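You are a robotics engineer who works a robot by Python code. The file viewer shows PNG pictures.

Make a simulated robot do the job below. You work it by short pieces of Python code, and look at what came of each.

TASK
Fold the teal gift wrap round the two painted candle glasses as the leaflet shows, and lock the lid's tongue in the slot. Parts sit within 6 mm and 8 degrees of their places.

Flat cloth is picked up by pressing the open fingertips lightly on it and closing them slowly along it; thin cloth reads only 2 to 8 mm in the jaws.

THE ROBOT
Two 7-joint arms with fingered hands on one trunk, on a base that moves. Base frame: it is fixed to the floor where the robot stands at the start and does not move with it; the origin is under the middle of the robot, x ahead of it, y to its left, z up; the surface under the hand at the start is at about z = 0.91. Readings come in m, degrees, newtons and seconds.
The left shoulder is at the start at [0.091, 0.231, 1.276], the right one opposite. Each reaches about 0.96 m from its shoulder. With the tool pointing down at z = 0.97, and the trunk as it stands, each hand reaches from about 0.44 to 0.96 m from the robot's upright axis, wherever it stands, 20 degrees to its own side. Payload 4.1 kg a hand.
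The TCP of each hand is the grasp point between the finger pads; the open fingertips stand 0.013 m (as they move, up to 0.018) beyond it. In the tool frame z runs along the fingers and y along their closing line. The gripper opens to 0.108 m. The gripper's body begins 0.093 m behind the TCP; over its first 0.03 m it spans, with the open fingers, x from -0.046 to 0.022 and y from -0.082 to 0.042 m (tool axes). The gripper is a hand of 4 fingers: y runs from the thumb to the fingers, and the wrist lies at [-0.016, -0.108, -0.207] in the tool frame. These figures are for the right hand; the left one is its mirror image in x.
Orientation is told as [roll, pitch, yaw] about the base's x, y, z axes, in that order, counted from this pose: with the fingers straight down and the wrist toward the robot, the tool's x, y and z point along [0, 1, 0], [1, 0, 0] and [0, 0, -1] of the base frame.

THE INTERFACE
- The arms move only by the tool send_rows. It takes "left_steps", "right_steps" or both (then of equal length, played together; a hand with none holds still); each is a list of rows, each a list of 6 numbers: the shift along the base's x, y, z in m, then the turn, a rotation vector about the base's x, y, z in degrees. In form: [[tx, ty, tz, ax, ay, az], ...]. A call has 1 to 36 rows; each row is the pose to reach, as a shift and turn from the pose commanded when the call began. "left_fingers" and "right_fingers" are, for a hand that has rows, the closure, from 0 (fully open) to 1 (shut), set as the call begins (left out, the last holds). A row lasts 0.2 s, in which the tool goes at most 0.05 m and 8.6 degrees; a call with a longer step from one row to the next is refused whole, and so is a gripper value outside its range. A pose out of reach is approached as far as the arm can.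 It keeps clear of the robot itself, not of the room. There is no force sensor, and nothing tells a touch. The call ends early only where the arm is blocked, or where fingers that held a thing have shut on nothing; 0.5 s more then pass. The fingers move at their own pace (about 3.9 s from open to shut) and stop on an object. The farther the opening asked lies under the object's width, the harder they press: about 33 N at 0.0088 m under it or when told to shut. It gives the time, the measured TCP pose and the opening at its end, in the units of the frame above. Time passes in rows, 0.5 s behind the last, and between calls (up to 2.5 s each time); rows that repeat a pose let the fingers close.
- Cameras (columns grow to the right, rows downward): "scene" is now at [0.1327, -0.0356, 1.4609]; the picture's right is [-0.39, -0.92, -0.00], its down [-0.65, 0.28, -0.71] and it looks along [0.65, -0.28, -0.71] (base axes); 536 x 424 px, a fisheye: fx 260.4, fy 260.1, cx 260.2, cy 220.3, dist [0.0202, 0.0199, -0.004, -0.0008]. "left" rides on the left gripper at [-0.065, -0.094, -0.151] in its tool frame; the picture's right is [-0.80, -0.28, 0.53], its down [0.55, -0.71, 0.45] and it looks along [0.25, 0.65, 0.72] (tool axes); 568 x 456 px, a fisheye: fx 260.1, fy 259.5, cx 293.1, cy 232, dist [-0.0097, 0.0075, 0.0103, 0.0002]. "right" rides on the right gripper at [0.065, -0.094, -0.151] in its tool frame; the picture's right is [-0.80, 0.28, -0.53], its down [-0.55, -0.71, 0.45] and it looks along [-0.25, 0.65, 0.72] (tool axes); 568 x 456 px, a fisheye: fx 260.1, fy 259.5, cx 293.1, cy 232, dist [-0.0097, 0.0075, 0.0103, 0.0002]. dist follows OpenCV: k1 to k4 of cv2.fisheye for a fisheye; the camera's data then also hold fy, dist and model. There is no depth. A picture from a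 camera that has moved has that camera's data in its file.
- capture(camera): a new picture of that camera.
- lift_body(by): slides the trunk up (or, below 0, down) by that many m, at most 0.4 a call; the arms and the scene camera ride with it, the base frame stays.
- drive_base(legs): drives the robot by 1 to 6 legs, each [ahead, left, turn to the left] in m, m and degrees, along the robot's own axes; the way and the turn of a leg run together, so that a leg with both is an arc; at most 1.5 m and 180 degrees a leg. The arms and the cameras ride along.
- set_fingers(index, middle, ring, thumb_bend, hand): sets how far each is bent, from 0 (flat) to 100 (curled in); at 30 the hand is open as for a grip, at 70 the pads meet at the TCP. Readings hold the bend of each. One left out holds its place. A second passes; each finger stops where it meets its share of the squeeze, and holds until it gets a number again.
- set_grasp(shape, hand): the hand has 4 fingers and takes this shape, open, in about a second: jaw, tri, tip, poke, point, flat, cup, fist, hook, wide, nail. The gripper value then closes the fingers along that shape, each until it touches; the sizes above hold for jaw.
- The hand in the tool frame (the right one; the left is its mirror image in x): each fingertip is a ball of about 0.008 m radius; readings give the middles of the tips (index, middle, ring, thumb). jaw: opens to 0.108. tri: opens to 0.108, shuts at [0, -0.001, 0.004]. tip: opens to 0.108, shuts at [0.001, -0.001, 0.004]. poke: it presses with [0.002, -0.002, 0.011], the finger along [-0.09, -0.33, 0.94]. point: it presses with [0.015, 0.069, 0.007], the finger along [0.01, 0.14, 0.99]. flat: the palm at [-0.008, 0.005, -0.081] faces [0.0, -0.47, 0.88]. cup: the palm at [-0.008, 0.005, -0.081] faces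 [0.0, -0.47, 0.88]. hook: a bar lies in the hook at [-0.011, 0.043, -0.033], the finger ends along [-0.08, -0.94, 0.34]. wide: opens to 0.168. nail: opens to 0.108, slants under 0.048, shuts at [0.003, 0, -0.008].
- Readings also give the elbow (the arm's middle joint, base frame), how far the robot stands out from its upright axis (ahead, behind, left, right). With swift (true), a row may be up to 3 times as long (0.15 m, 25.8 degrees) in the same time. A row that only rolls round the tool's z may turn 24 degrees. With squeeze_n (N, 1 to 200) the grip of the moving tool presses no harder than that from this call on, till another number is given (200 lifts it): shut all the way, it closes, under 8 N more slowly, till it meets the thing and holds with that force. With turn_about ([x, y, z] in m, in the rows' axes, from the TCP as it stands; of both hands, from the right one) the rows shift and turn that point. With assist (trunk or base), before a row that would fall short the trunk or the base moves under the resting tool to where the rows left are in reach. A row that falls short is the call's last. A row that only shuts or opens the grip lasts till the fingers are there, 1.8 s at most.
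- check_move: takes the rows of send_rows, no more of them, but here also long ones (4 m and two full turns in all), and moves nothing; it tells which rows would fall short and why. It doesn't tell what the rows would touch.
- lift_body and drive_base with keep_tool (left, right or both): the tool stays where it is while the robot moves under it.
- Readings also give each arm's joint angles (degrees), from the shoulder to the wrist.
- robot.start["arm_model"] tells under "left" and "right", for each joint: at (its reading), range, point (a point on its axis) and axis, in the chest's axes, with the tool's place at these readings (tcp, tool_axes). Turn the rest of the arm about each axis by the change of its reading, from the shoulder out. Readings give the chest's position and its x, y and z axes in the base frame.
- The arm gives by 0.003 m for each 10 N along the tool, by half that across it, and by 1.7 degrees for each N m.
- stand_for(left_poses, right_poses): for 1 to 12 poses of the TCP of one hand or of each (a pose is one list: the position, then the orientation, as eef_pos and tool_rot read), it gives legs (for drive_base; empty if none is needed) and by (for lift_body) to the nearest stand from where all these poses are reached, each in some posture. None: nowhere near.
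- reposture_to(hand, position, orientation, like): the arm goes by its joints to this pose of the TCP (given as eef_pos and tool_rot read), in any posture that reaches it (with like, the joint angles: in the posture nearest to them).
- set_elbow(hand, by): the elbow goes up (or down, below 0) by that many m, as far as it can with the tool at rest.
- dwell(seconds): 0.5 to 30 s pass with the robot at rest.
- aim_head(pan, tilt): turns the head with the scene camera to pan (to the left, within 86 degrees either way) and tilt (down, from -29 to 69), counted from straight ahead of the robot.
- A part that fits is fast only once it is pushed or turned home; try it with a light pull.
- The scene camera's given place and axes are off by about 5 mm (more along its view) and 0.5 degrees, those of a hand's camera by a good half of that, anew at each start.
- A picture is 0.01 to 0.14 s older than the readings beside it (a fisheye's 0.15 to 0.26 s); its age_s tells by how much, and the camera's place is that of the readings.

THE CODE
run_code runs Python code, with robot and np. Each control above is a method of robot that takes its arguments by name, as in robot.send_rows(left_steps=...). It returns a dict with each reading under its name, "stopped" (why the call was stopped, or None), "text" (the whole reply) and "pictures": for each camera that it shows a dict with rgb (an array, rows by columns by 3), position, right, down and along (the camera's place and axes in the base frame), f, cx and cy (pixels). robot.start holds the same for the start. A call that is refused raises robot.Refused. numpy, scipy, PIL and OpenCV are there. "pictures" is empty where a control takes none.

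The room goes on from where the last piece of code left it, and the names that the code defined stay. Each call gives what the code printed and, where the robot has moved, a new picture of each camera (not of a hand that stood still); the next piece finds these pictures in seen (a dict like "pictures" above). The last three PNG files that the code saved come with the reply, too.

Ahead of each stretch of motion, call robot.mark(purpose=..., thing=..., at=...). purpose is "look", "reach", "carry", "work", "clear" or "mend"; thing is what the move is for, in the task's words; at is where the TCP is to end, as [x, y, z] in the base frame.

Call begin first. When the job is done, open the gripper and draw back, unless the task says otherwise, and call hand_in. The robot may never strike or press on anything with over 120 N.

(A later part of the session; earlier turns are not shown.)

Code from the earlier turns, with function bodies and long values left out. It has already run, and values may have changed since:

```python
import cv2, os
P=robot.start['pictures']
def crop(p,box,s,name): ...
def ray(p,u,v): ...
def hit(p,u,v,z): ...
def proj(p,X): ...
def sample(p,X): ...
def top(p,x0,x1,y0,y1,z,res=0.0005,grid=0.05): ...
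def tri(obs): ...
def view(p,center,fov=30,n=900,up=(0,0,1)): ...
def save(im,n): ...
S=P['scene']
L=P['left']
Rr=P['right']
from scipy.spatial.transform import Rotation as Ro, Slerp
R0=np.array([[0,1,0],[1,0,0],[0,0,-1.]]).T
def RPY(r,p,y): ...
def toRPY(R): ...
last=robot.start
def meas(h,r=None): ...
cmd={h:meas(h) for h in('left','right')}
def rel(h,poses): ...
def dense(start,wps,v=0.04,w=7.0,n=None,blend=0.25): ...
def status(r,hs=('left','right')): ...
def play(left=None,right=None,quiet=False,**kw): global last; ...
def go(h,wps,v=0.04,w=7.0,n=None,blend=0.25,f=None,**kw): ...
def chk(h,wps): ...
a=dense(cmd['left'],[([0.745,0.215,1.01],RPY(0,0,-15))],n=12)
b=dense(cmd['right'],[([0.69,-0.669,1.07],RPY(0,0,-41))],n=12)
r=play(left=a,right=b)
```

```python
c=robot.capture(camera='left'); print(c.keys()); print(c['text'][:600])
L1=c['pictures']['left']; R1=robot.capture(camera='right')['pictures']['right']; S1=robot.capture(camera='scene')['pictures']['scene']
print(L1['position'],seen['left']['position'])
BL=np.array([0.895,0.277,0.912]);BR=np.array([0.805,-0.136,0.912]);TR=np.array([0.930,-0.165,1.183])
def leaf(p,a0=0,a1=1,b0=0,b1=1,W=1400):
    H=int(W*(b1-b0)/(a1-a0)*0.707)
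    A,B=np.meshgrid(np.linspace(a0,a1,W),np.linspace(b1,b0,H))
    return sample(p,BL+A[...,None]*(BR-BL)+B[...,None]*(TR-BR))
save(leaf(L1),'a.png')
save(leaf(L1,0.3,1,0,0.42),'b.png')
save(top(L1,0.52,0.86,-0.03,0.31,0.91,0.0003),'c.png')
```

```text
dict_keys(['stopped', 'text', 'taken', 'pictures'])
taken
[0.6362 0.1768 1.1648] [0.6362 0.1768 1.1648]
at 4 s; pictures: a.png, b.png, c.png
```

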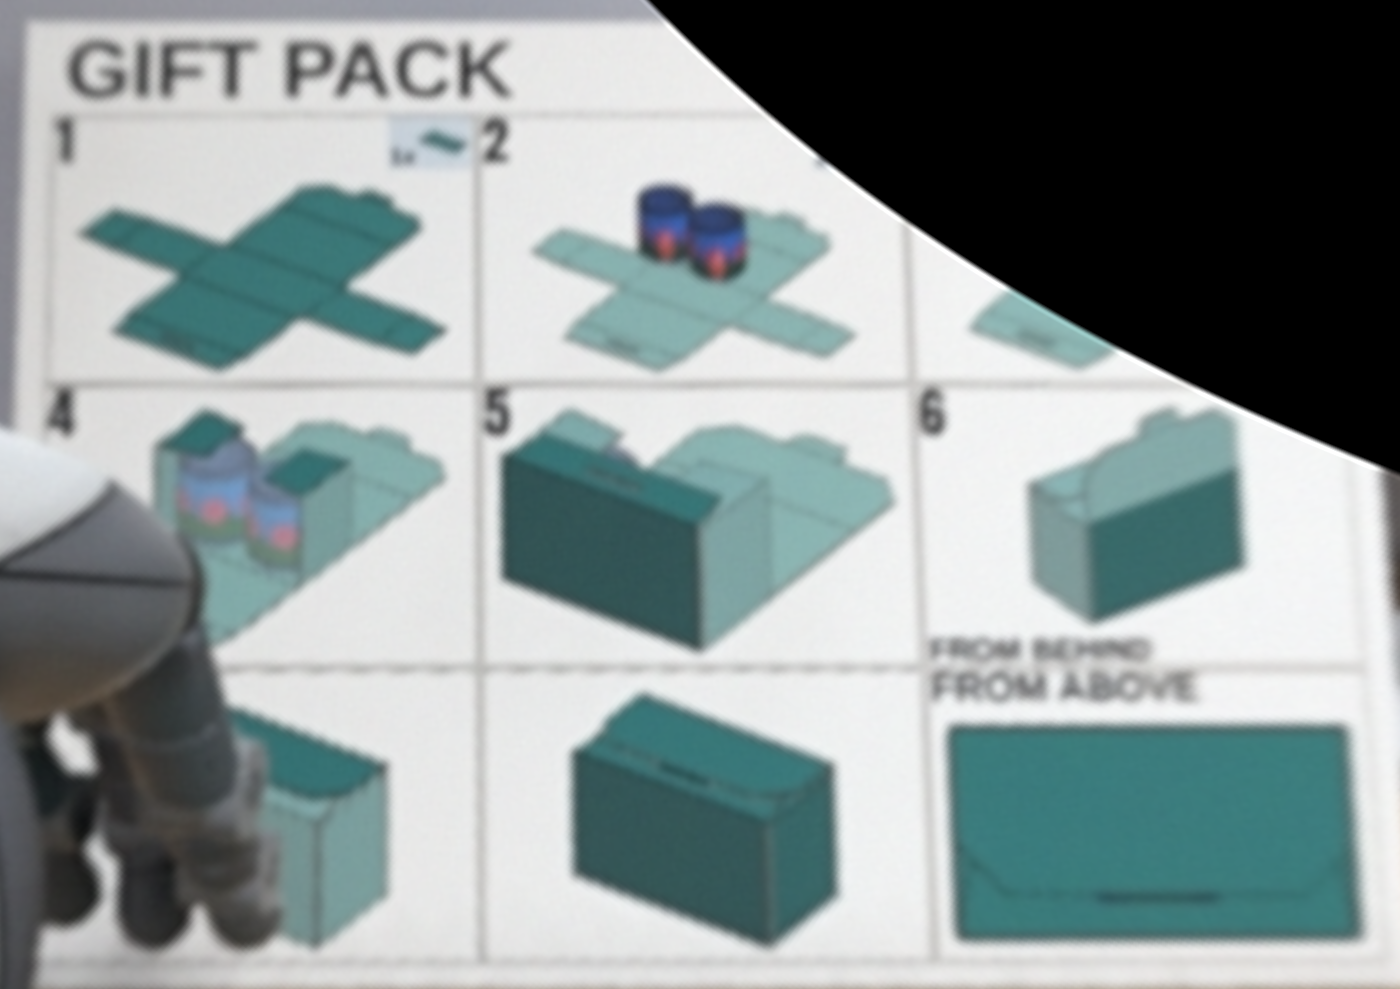

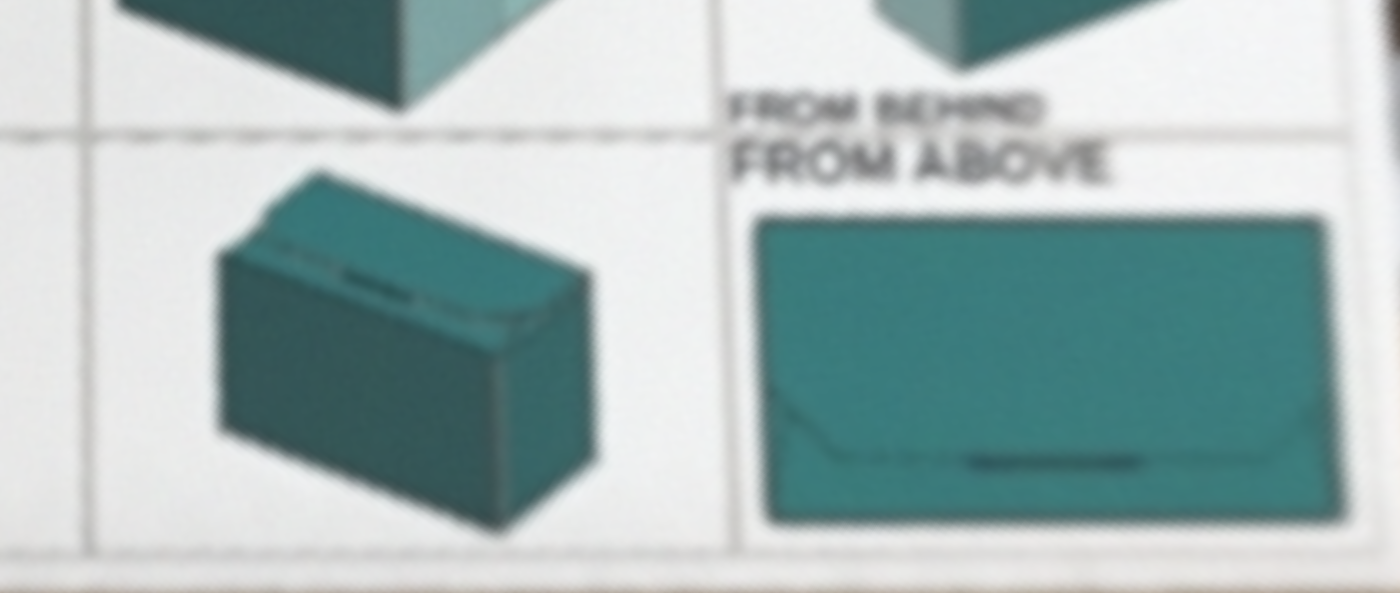

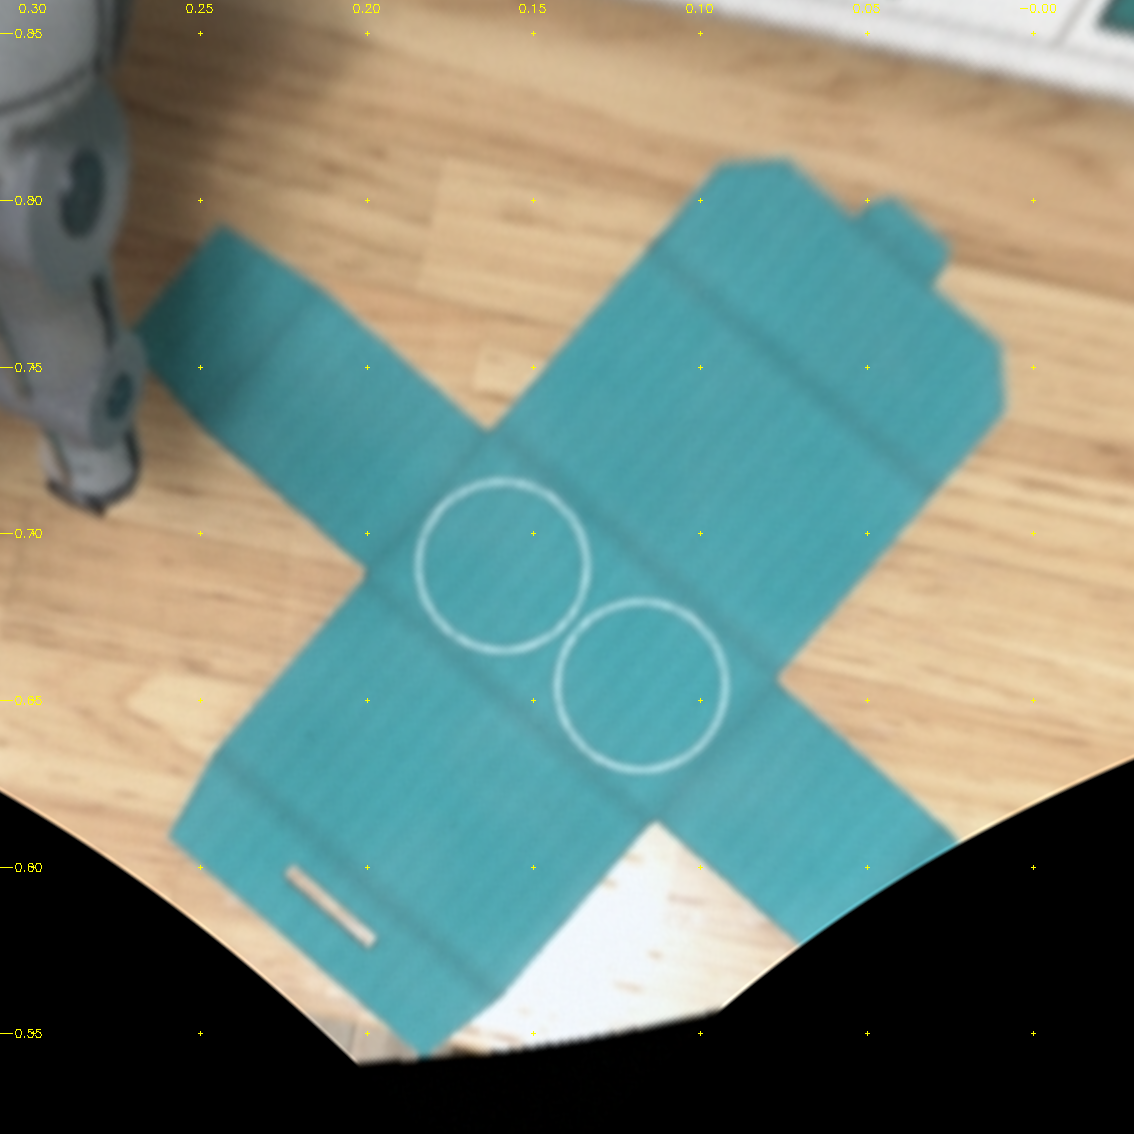

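```python
from scipy.optimize import least_squares, minimize
from scipy import ndimage as ndi
def px(c,r): return np.array([0.86-r*0.0003,0.31-c*0.0003])
cs=np.array([px(487,431),px(777,679),px(656,820),px(367,571)])
C=cs.mean(0); U=((cs[0]-cs[1])+(cs[3]-cs[2]));U/=np.linalg.norm(U); print(C,U,np.degrees(np.arctan2(-U[0],U[1])))
class WF:
    def __init__(s,c,yaw,z): s.c=np.array([c[0],c[1],z]); s.yaw=yaw; s.R=Ro.from_euler('z',yaw,degrees=True).as_matrix()
    def __call__(s,a,b=None,c=None):
        X=np.asarray(a,float) if b is None else np.array([a,b,c],float)
        return s.c+X@s.R.T*0.001
    def inv(s,X): return (np.asarray(X)-s.c)@s.R*1000
W=WF(C,np.degrees(np.arctan2(-U[0],U[1])),0.91)
def wtop(p,z=0,a=(-135,175),b=(-140,140),res=0.28,W_=None,grid=10):
    W_=W_ or W
    A,B=np.meshgrid(np.arange(a[1],a[0],-res),np.arange(b[1],b[0],-res),indexing='ij')
    im=sample(p,W_(np.stack([A,B,np.full_like(A,z)],-1))).copy()
    if grid:
      for ga in range(int(np.ceil(a[0]/grid))*grid,a[1],grid):
        r=int(round((a[1]-ga)/res)); cv2.putText(im,str(ga),(0,r+4),0,0.35,(255,255,0),1)
        for gb in range(int(np.ceil(b[0]/grid))*grid,b[1],grid):
            cv2.circle(im,(int(round((b[1]-gb)/res)),r),1,(255,0,0) if ga==0 or gb==0 else (255,255,0),-1)
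      for gb in range(int(np.ceil(b[0]/grid))*grid,b[1],grid):
        cv2.putText(im,str(gb),(int(round((b[1]-gb)/res))-10,10),0,0.33,(255,255,0),1)
    return im
save(wtop(L1),'a.png')
def teal(im):
    im=im.astype(float); return np.clip(((im[...,1]+im[...,2])/2-im[...,0])/(im.sum(-1)+1)*4+0.35,0,1)
for z in (-6,-3,0,3,6):
    ref=teal(wtop(L1,z,(30,175),(-80,60),0.5,grid=0))
    out=[]
    for p in (L,Rr,S1):
        t=teal(wtop(p,z,(30,175),(-80,60),0.5,grid=0))
        m=np.eye(2,3,dtype=np.float32)
        _,m=cv2.findTransformECC(ref.astype('f4'),t.astype('f4'),m,cv2.MOTION_TRANSLATION)
        out.append(-m[::-1,2]*0.5)
    print(z,out)
save(leaf(S1,W=1000),'b.png')
save(view(R1,[0.72,-0.73,0.94],40),'c.png')
```

```text
[0.6724 0.1385] [0.6513 0.7588] -40.64201658520747
-6 [array([-3.4403,  3.7564], dtype=float32), array([-6.9996,  7.2416], dtype=float32), array([ 6.0364, 12.2876], dtype=float32)]
-3 [array([-1.3563,  1.8513], dtype=float32), array([-4.8284,  1.461 ], dtype=float32), array([5.7781, 9.2121], dtype=float32)]
0 [array([0.3547, 0.271 ], dtype=float32), array([-2.6851, -3.034 ], dtype=float32), array([5.5994, 5.8603], dtype=float32)]
3 [array([ 2.1789, -1.3998], dtype=float32), array([-0.5571, -7.5764], dtype=float32), array([5.4904, 2.7101], dtype=float32)]
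6 [array([ 4.2417, -3.1226], dtype=float32), array([  1.5631, -12.132 ], dtype=float32), array([5.3904, 0.2428], dtype=float32)]
at 4 s; pictures: a.png, b.png, c.png
```

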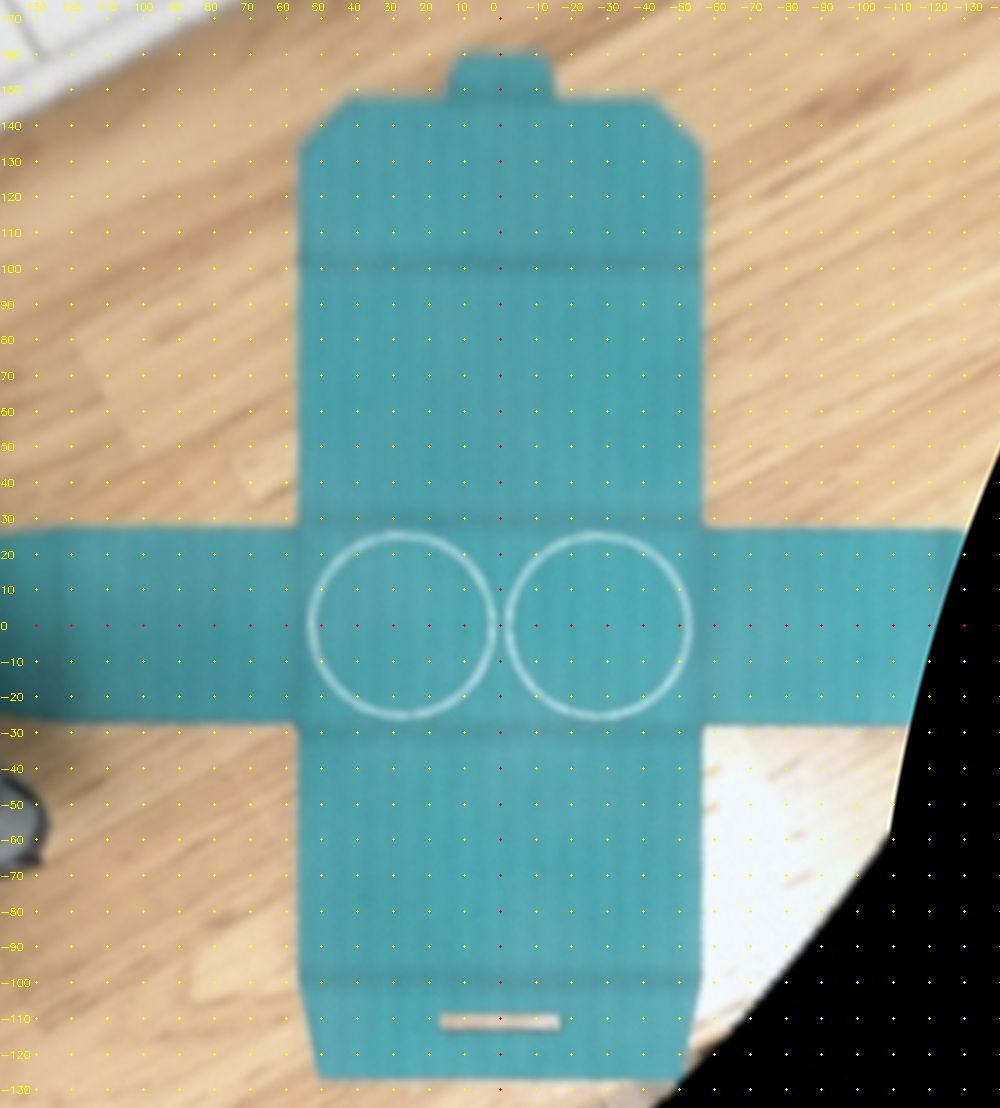

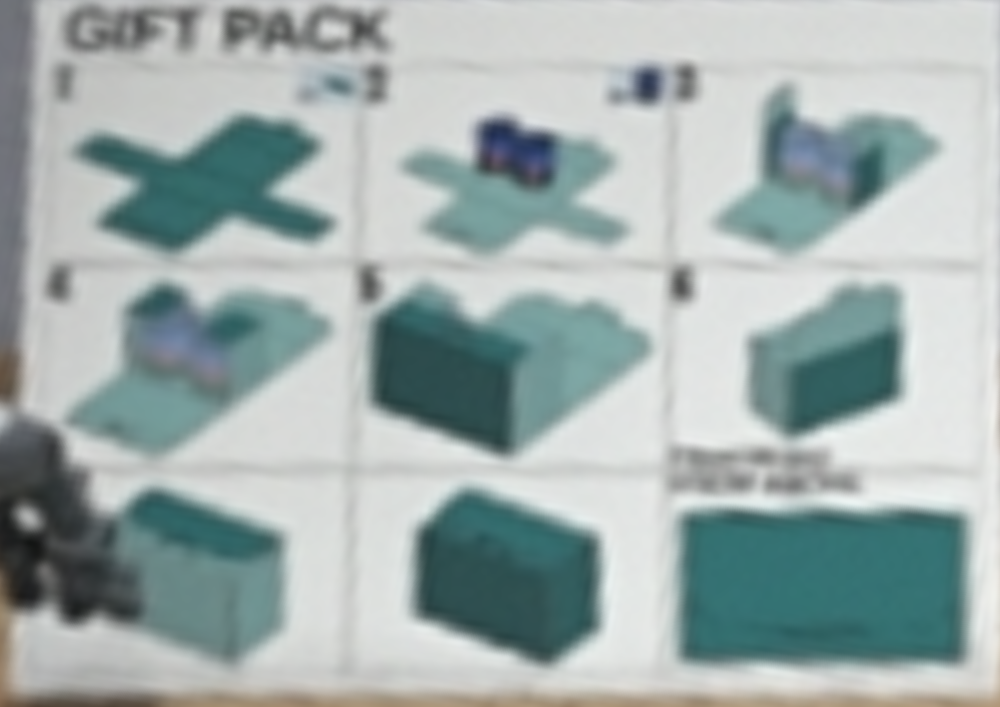

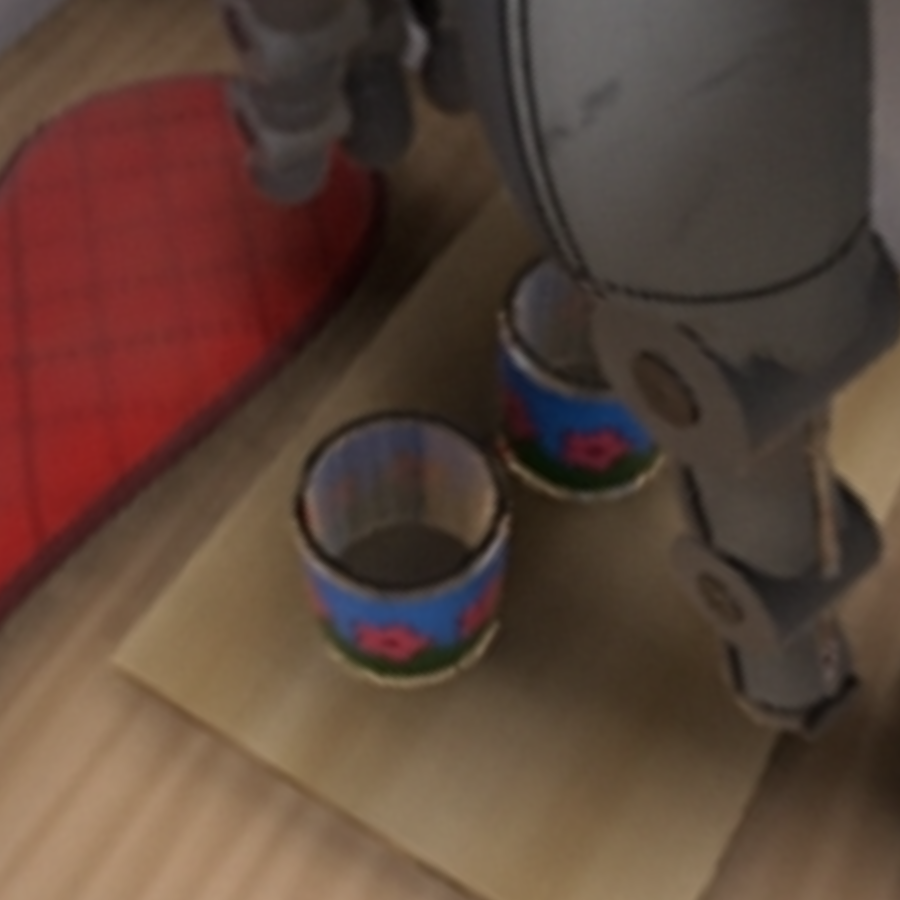

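```python
save(top(R1,0.63,0.83,-0.86,-0.62,0.913,0.00025,0.02),'a.png')
save(top(R1,0.63,0.83,-0.86,-0.62,0.972,0.00025,0.02),'b.png')
save(view(S1,[0.72,-0.73,0.94],15),'c.png')
```

```text
at 4 s; pictures: a.png, b.png, c.png
```

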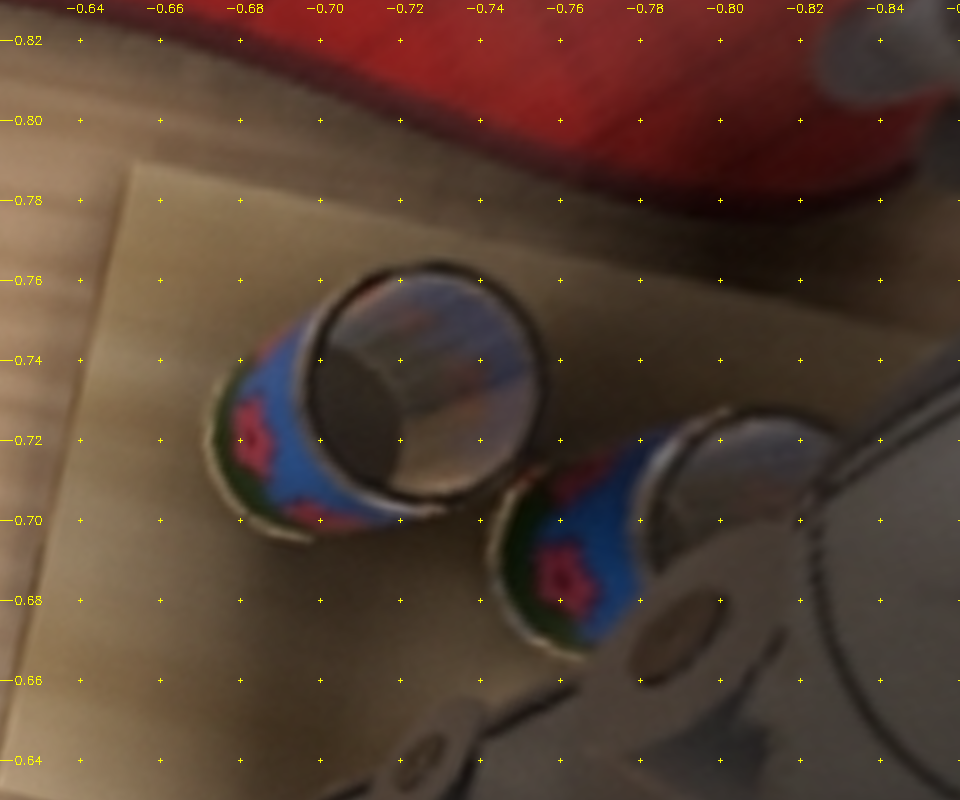

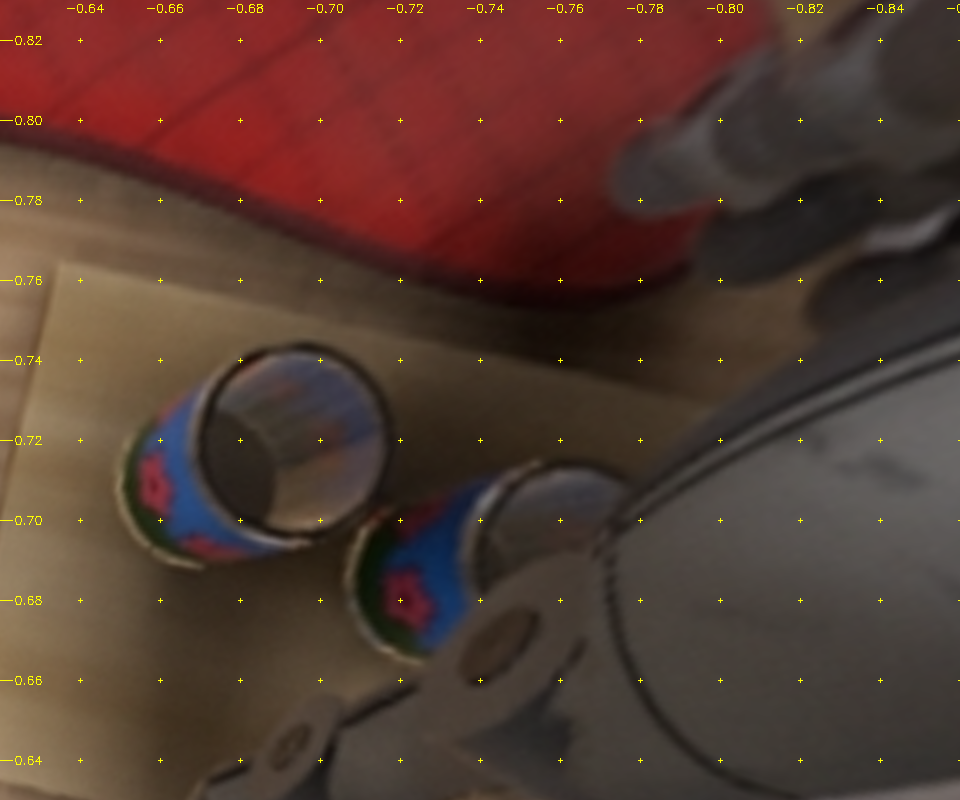

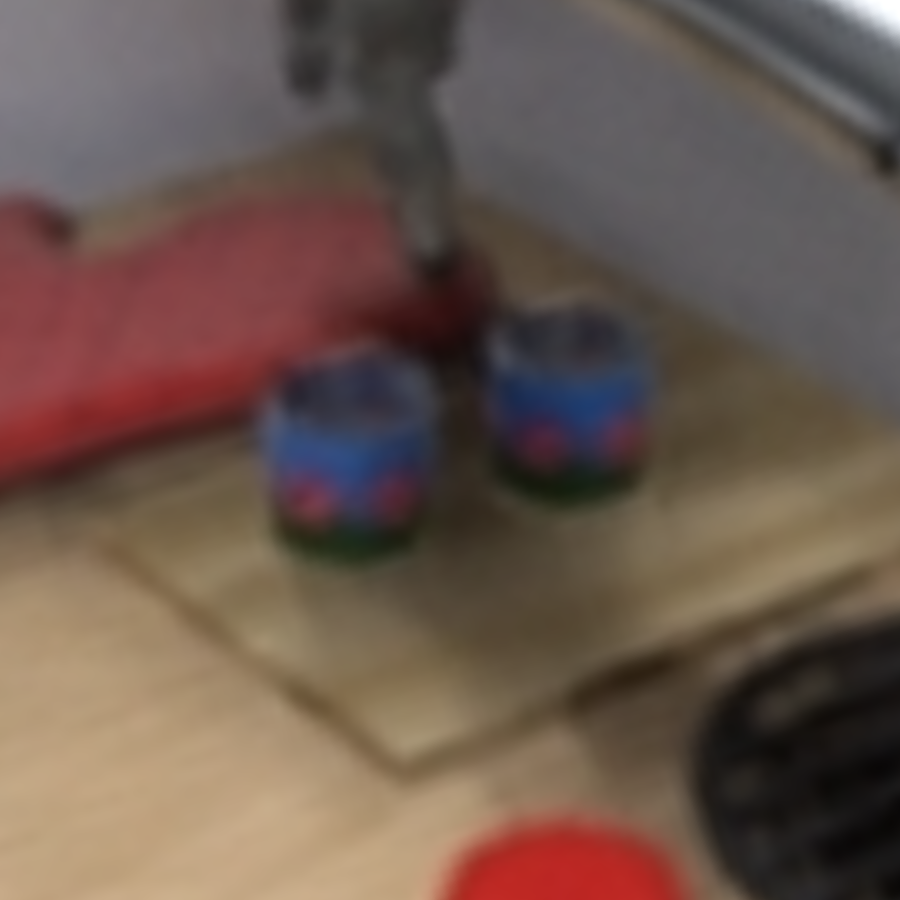

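```python
YW=W.yaw
robot.mark(purpose='reach',thing='first painted candle glass',at=[0.720,-0.695,0.952])
r=robot.set_grasp(shape='tri',hand='right'); last=r
print(r['right_fingertips'],r['right_bend'])
Qg=RPY(0,0,YW)
b=dense(cmd['right'],[([0.720,-0.695,1.01],Qg),([0.720,-0.695,0.952],Qg)],v=0.02,blend=0.15)
a=dense(cmd['left'],[([0.66,0.40,1.03],RPY(0,0,-15))],n=len(b))
r=play(left=a,right=b,right_fingers=0.22,squeeze_n=10)
print(r['right_fingertips'])
R2=robot.capture(camera='right')['pictures']['right']
save(top(R2,0.65,0.79,-0.78,-0.62,0.972,0.0002,0.02),'a.png')
save(view(R2,[0.72,-0.695,0.95],50),'b.png')
```

```text
[[0.0099, 0.0603, 0.0047], [-0.0098, 0.0618, 0.004], [-0.027, -0.0083, -0.0563], [-0.0068, -0.0609, 0.002]] [30.0, 30.0, 93.0, 31.0]
t 7.3 stopped None
left [0.662, 0.3915, 1.0341] [0.0, -0.2, -14.7] w 0.1077 err mm [ 2.  -8.5  4.1] bend [30.0, 30.0, 30.0, 30.0] q [63.4, 82.7, -67.6, 88.9, -89.1, 44.4, -172.5] elb [0.2628, 0.5767, 1.2953]
right [0.7197, -0.6932, 0.9513] [-0.2, 0.0, -40.7] w 0.0857 err mm [-0.3  1.8 -0.7] bend [39.0, 39.0, 95.0, 38.0] q [39.8, 56.9, -20.8, 59.7, 37.1, -65.9, 41.2] elb [0.3005, -0.5268, 1.1204]
[[0.009, 0.0508, 0.0039], [-0.0085, 0.0491, 0.0039], [-0.0268, -0.0084, -0.0587], [-0.0055, -0.0502, 0.0026]]
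at 7 s; pictures: scene, right, left, a.png, b.png
```

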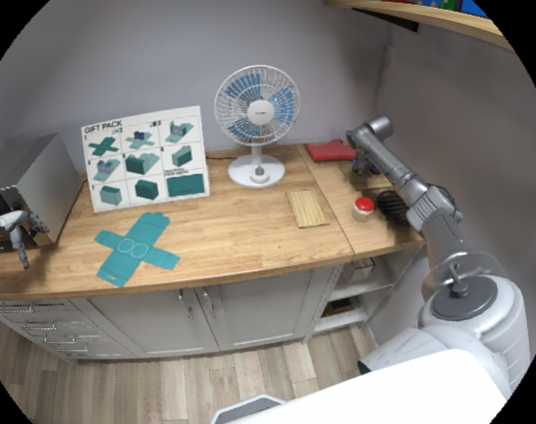

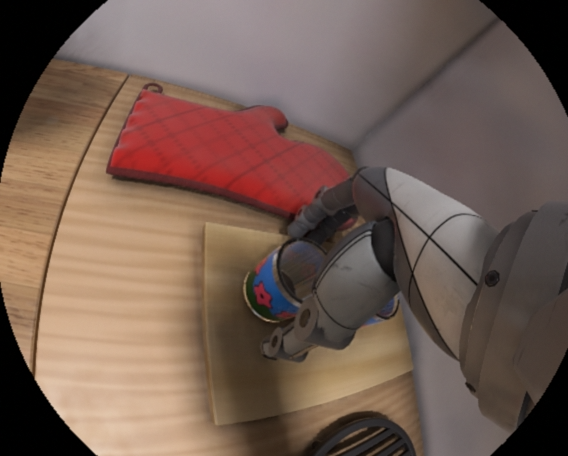

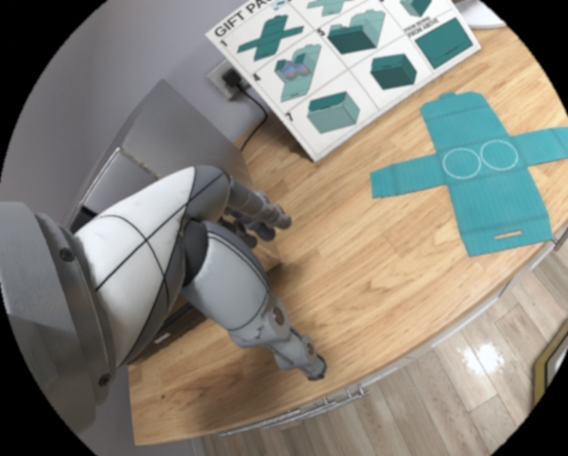

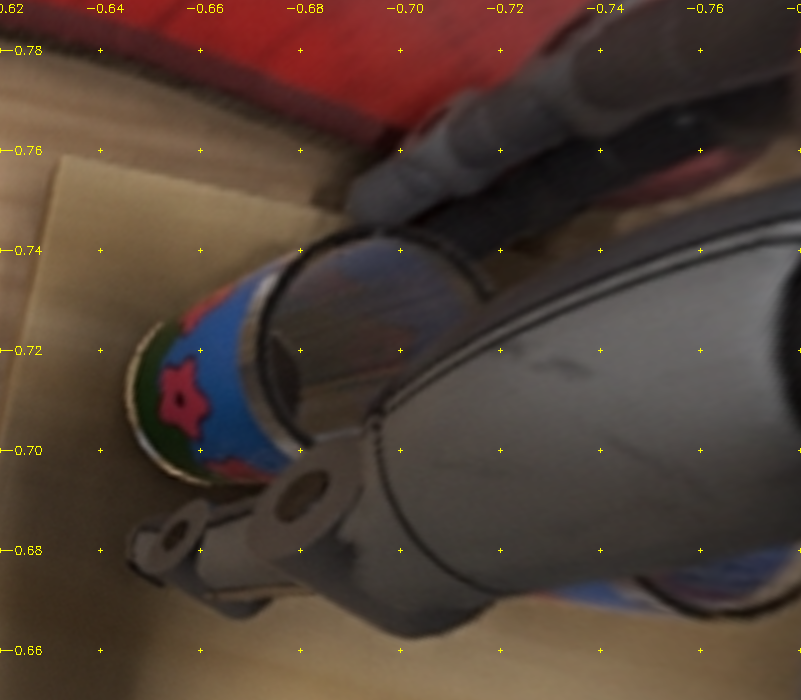

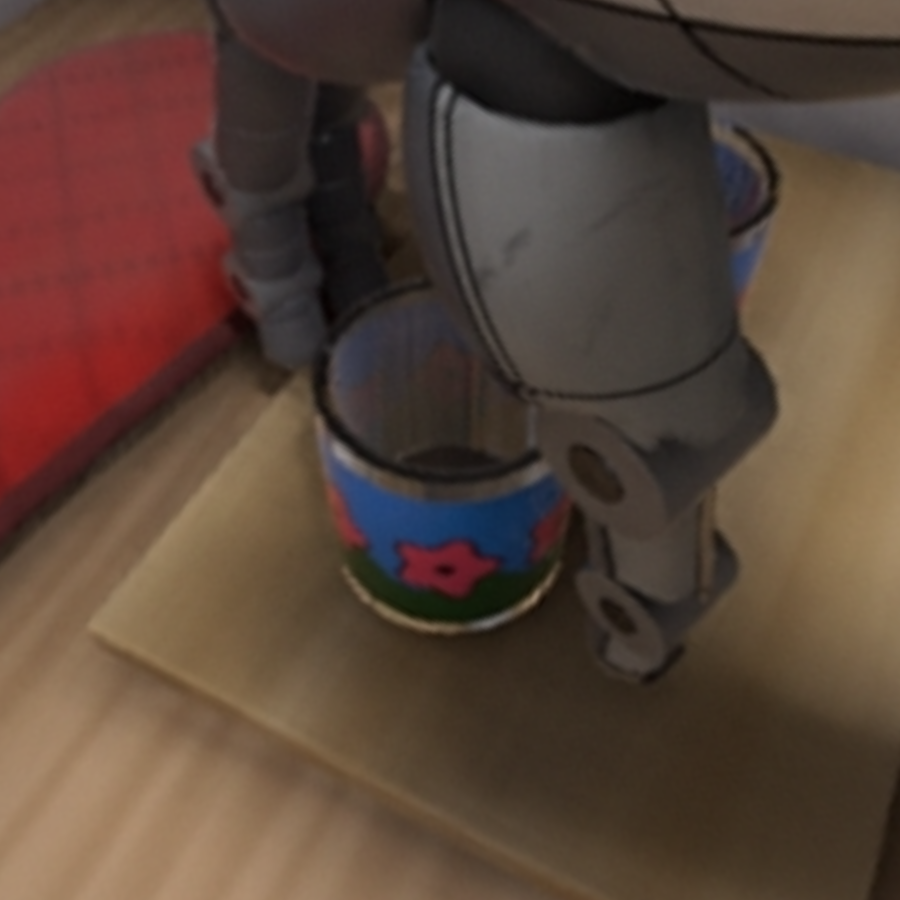

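```python
L2=robot.capture(camera='left')['pictures']['left']
def gray(im): return im.astype('f4').mean(-1)
def shift(i1,i2):
    m=np.eye(2,3,dtype=np.float32)
    cc,m=cv2.findTransformECC(i1.astype('f4'),i2.astype('f4'),m,cv2.MOTION_TRANSLATION)
    return -m[::-1,2],cc
for z in (0.910,0.914,0.918):
    try: print('board',z,shift(gray(top(R1,0.74,0.80,-0.675,-0.635,z,0.0005,0)),gray(top(R2,0.74,0.80,-0.675,-0.635,z,0.0005,0))))
    except Exception as e: print(z,'x')
for z in (-2,0,2):
    print('wrap',z,shift(teal(wtop(L1,z,(-110,175),(-60,110),0.5,grid=0)),teal(wtop(L2,z,(-110,175),(-60,110),0.5,grid=0))))
def overlay(p,center,fov,curves,n=900,up=(0,0,1),col=(255,255,0)):
    im=view(p,center,fov,n,up).copy()
    a=np.array(center,float)-p['position'];a/=np.linalg.norm(a)
    r=np.cross(a,up);r/=np.linalg.norm(r);d=np.cross(a,r);t=np.tan(np.radians(fov/2))
    for cu in curves:
        D=np.atleast_2d(np.asarray(cu))-p['position']
        uv=(np.stack([D@r,D@d],-1)/(D@a)[:,None]/t+1)/2*(n-1)
        if len(uv)==1: cv2.drawMarker(im,tuple(int(round(x)) for x in uv[0]),(255,0,0),cv2.MARKER_CROSS,9,1)
        else: cv2.polylines(im,[np.round(uv*16).astype(np.int32)],False,col,1,cv2.LINE_AA,4)
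    return im
def circ(c,r):
    t=np.linspace(0,2*np.pi,60); return np.array(c)+r*np.stack([np.cos(t),np.sin(t),0*t],-1)
g=[0.719,-0.6935]
cv=[circ(g+[0.974],0.025),circ(g+[0.914],0.0245)]
save(overlay(R1,g+[0.945],20,cv,700),'a.png');save(overlay(R2,g+[0.945],32,cv,700),'b.png')
save(leaf(L2,0,0.7,0,0.62),'c.png')
```

```text
board 0.91 (array([ 2.0778, -2.7226], dtype=float32), 0.7904840572293569)
board 0.914 (array([ 1.2452, -2.1987], dtype=float32), 0.7842756995848045)
board 0.918 (array([ 0.6956, -1.7806], dtype=float32), 0.7806919333097345)
wrap -2 (array([7.388 , 1.1797], dtype=float32), 0.995601842212654)
wrap 0 (array([4.8726, 2.3653], dtype=float32), 0.9955794867231091)
wrap 2 (array([2.3721, 3.5108], dtype=float32), 0.9957731776952506)
at 7 s; pictures: a.png, b.png, c.png
```

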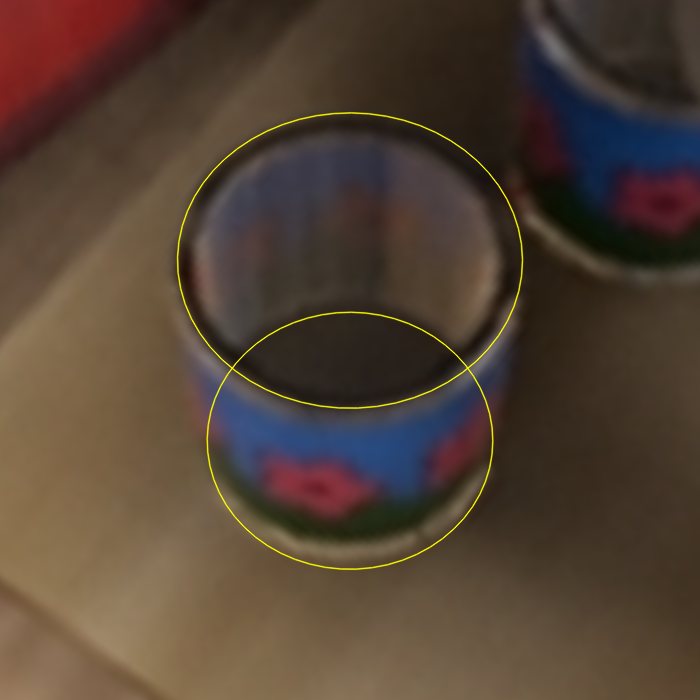

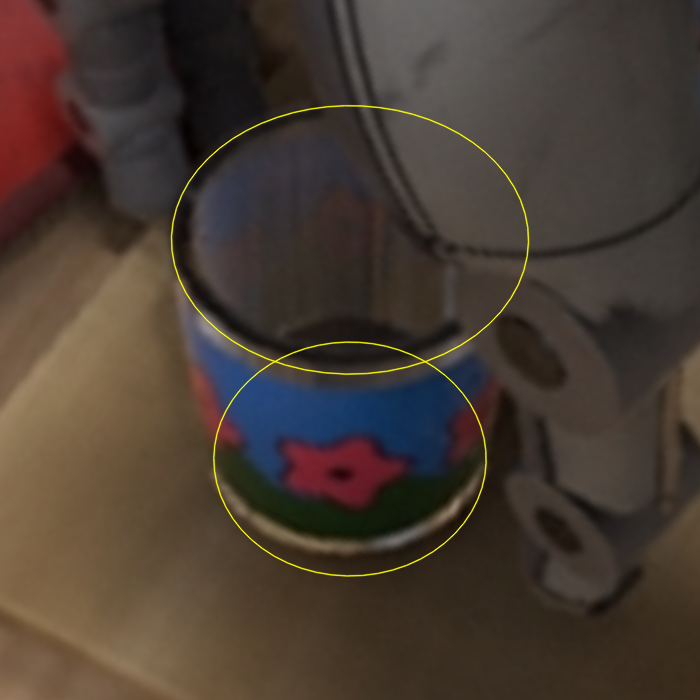

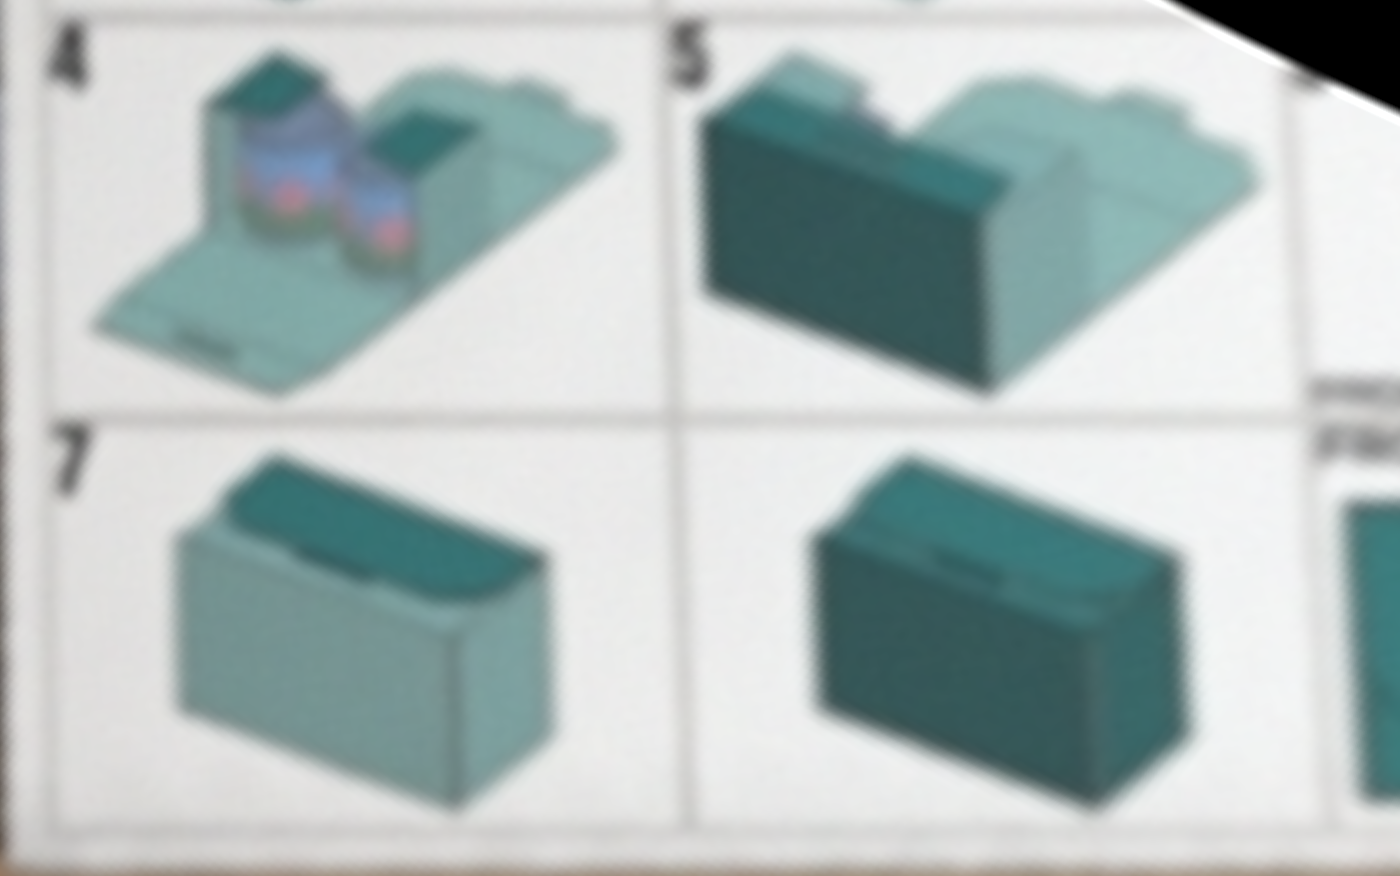

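```python
r=play(right=[cmd['right']],right_fingers=0.7,squeeze_n=10)
print(r['right_fingertips'])
if r['right_width']>0.055:
    r=play(right=[cmd['right']]*2); print(r['right_fingertips'])
tgt=W(0,27.5,0); 
robot.mark(purpose='carry',thing='first painted candle glass',at=[tgt[0],tgt[1],0.943])
wp=[([0.718,-0.690,1.04],Qg),([0.63,-0.30,1.05],Qg),([tgt[0]-0.005,tgt[1]-0.03,1.02],Qg),([tgt[0],tgt[1],0.962],Qg)]
if 0.04<r['right_width']<0.055:
    r=go('right',wp,v=0.04)
    print(r['right_fingertips'])
    R3=robot.capture(camera='right')['pictures']['right'];L3=robot.capture(camera='left')['pictures']['left']
    p=meas('right')[0]
    cv=[circ(p+[0,0,0.0215],0.0245),circ(p+[0,0,-0.032],0.0245),circ(W(0,27.5,0),0.0255),circ(W(0,-27.5,0),0.0255)]
    save(overlay(R3,W(0,10,20),50,cv),'a.png');save(overlay(L3,W(0,10,20),28,cv),'b.png')
```

```text
t 9.0 stopped None
right [0.7196, -0.6932, 0.9513] [-0.2, 0.0, -40.7] w 0.0416 err mm [-0.4  1.8 -0.7] bend [55.0, 56.0, 98.0, 54.0] q [39.8, 56.9, -20.8, 59.7, 37.1, -65.9, 41.2] elb [0.3005, -0.5268, 1.1204]
[[0.0091, 0.028, 0.0036], [-0.0097, 0.0261, 0.0043], [-0.0266, -0.0085, -0.0643], [-0.0023, -0.0315, 0.0032]]
t 15.7 stopped None
right [0.689, 0.1613, 0.9606] [-0.3, 0.0, -40.7] w 0.0395 err mm [-1.3  2.  -1.4] bend [55.0, 57.0, 100.0, 54.0] q [92.0, -0.8, -92.0, 61.9, 64.4, -92.0, 124.8] elb [0.446, -0.0931, 1.2368]
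[[0.0088, 0.0276, 0.004], [-0.0101, 0.0261, 0.0044], [-0.0269, -0.0035, -0.0706], [-0.0023, -0.0315, 0.0032]]
at 16 s; pictures: scene, right, a.png, b.png
```

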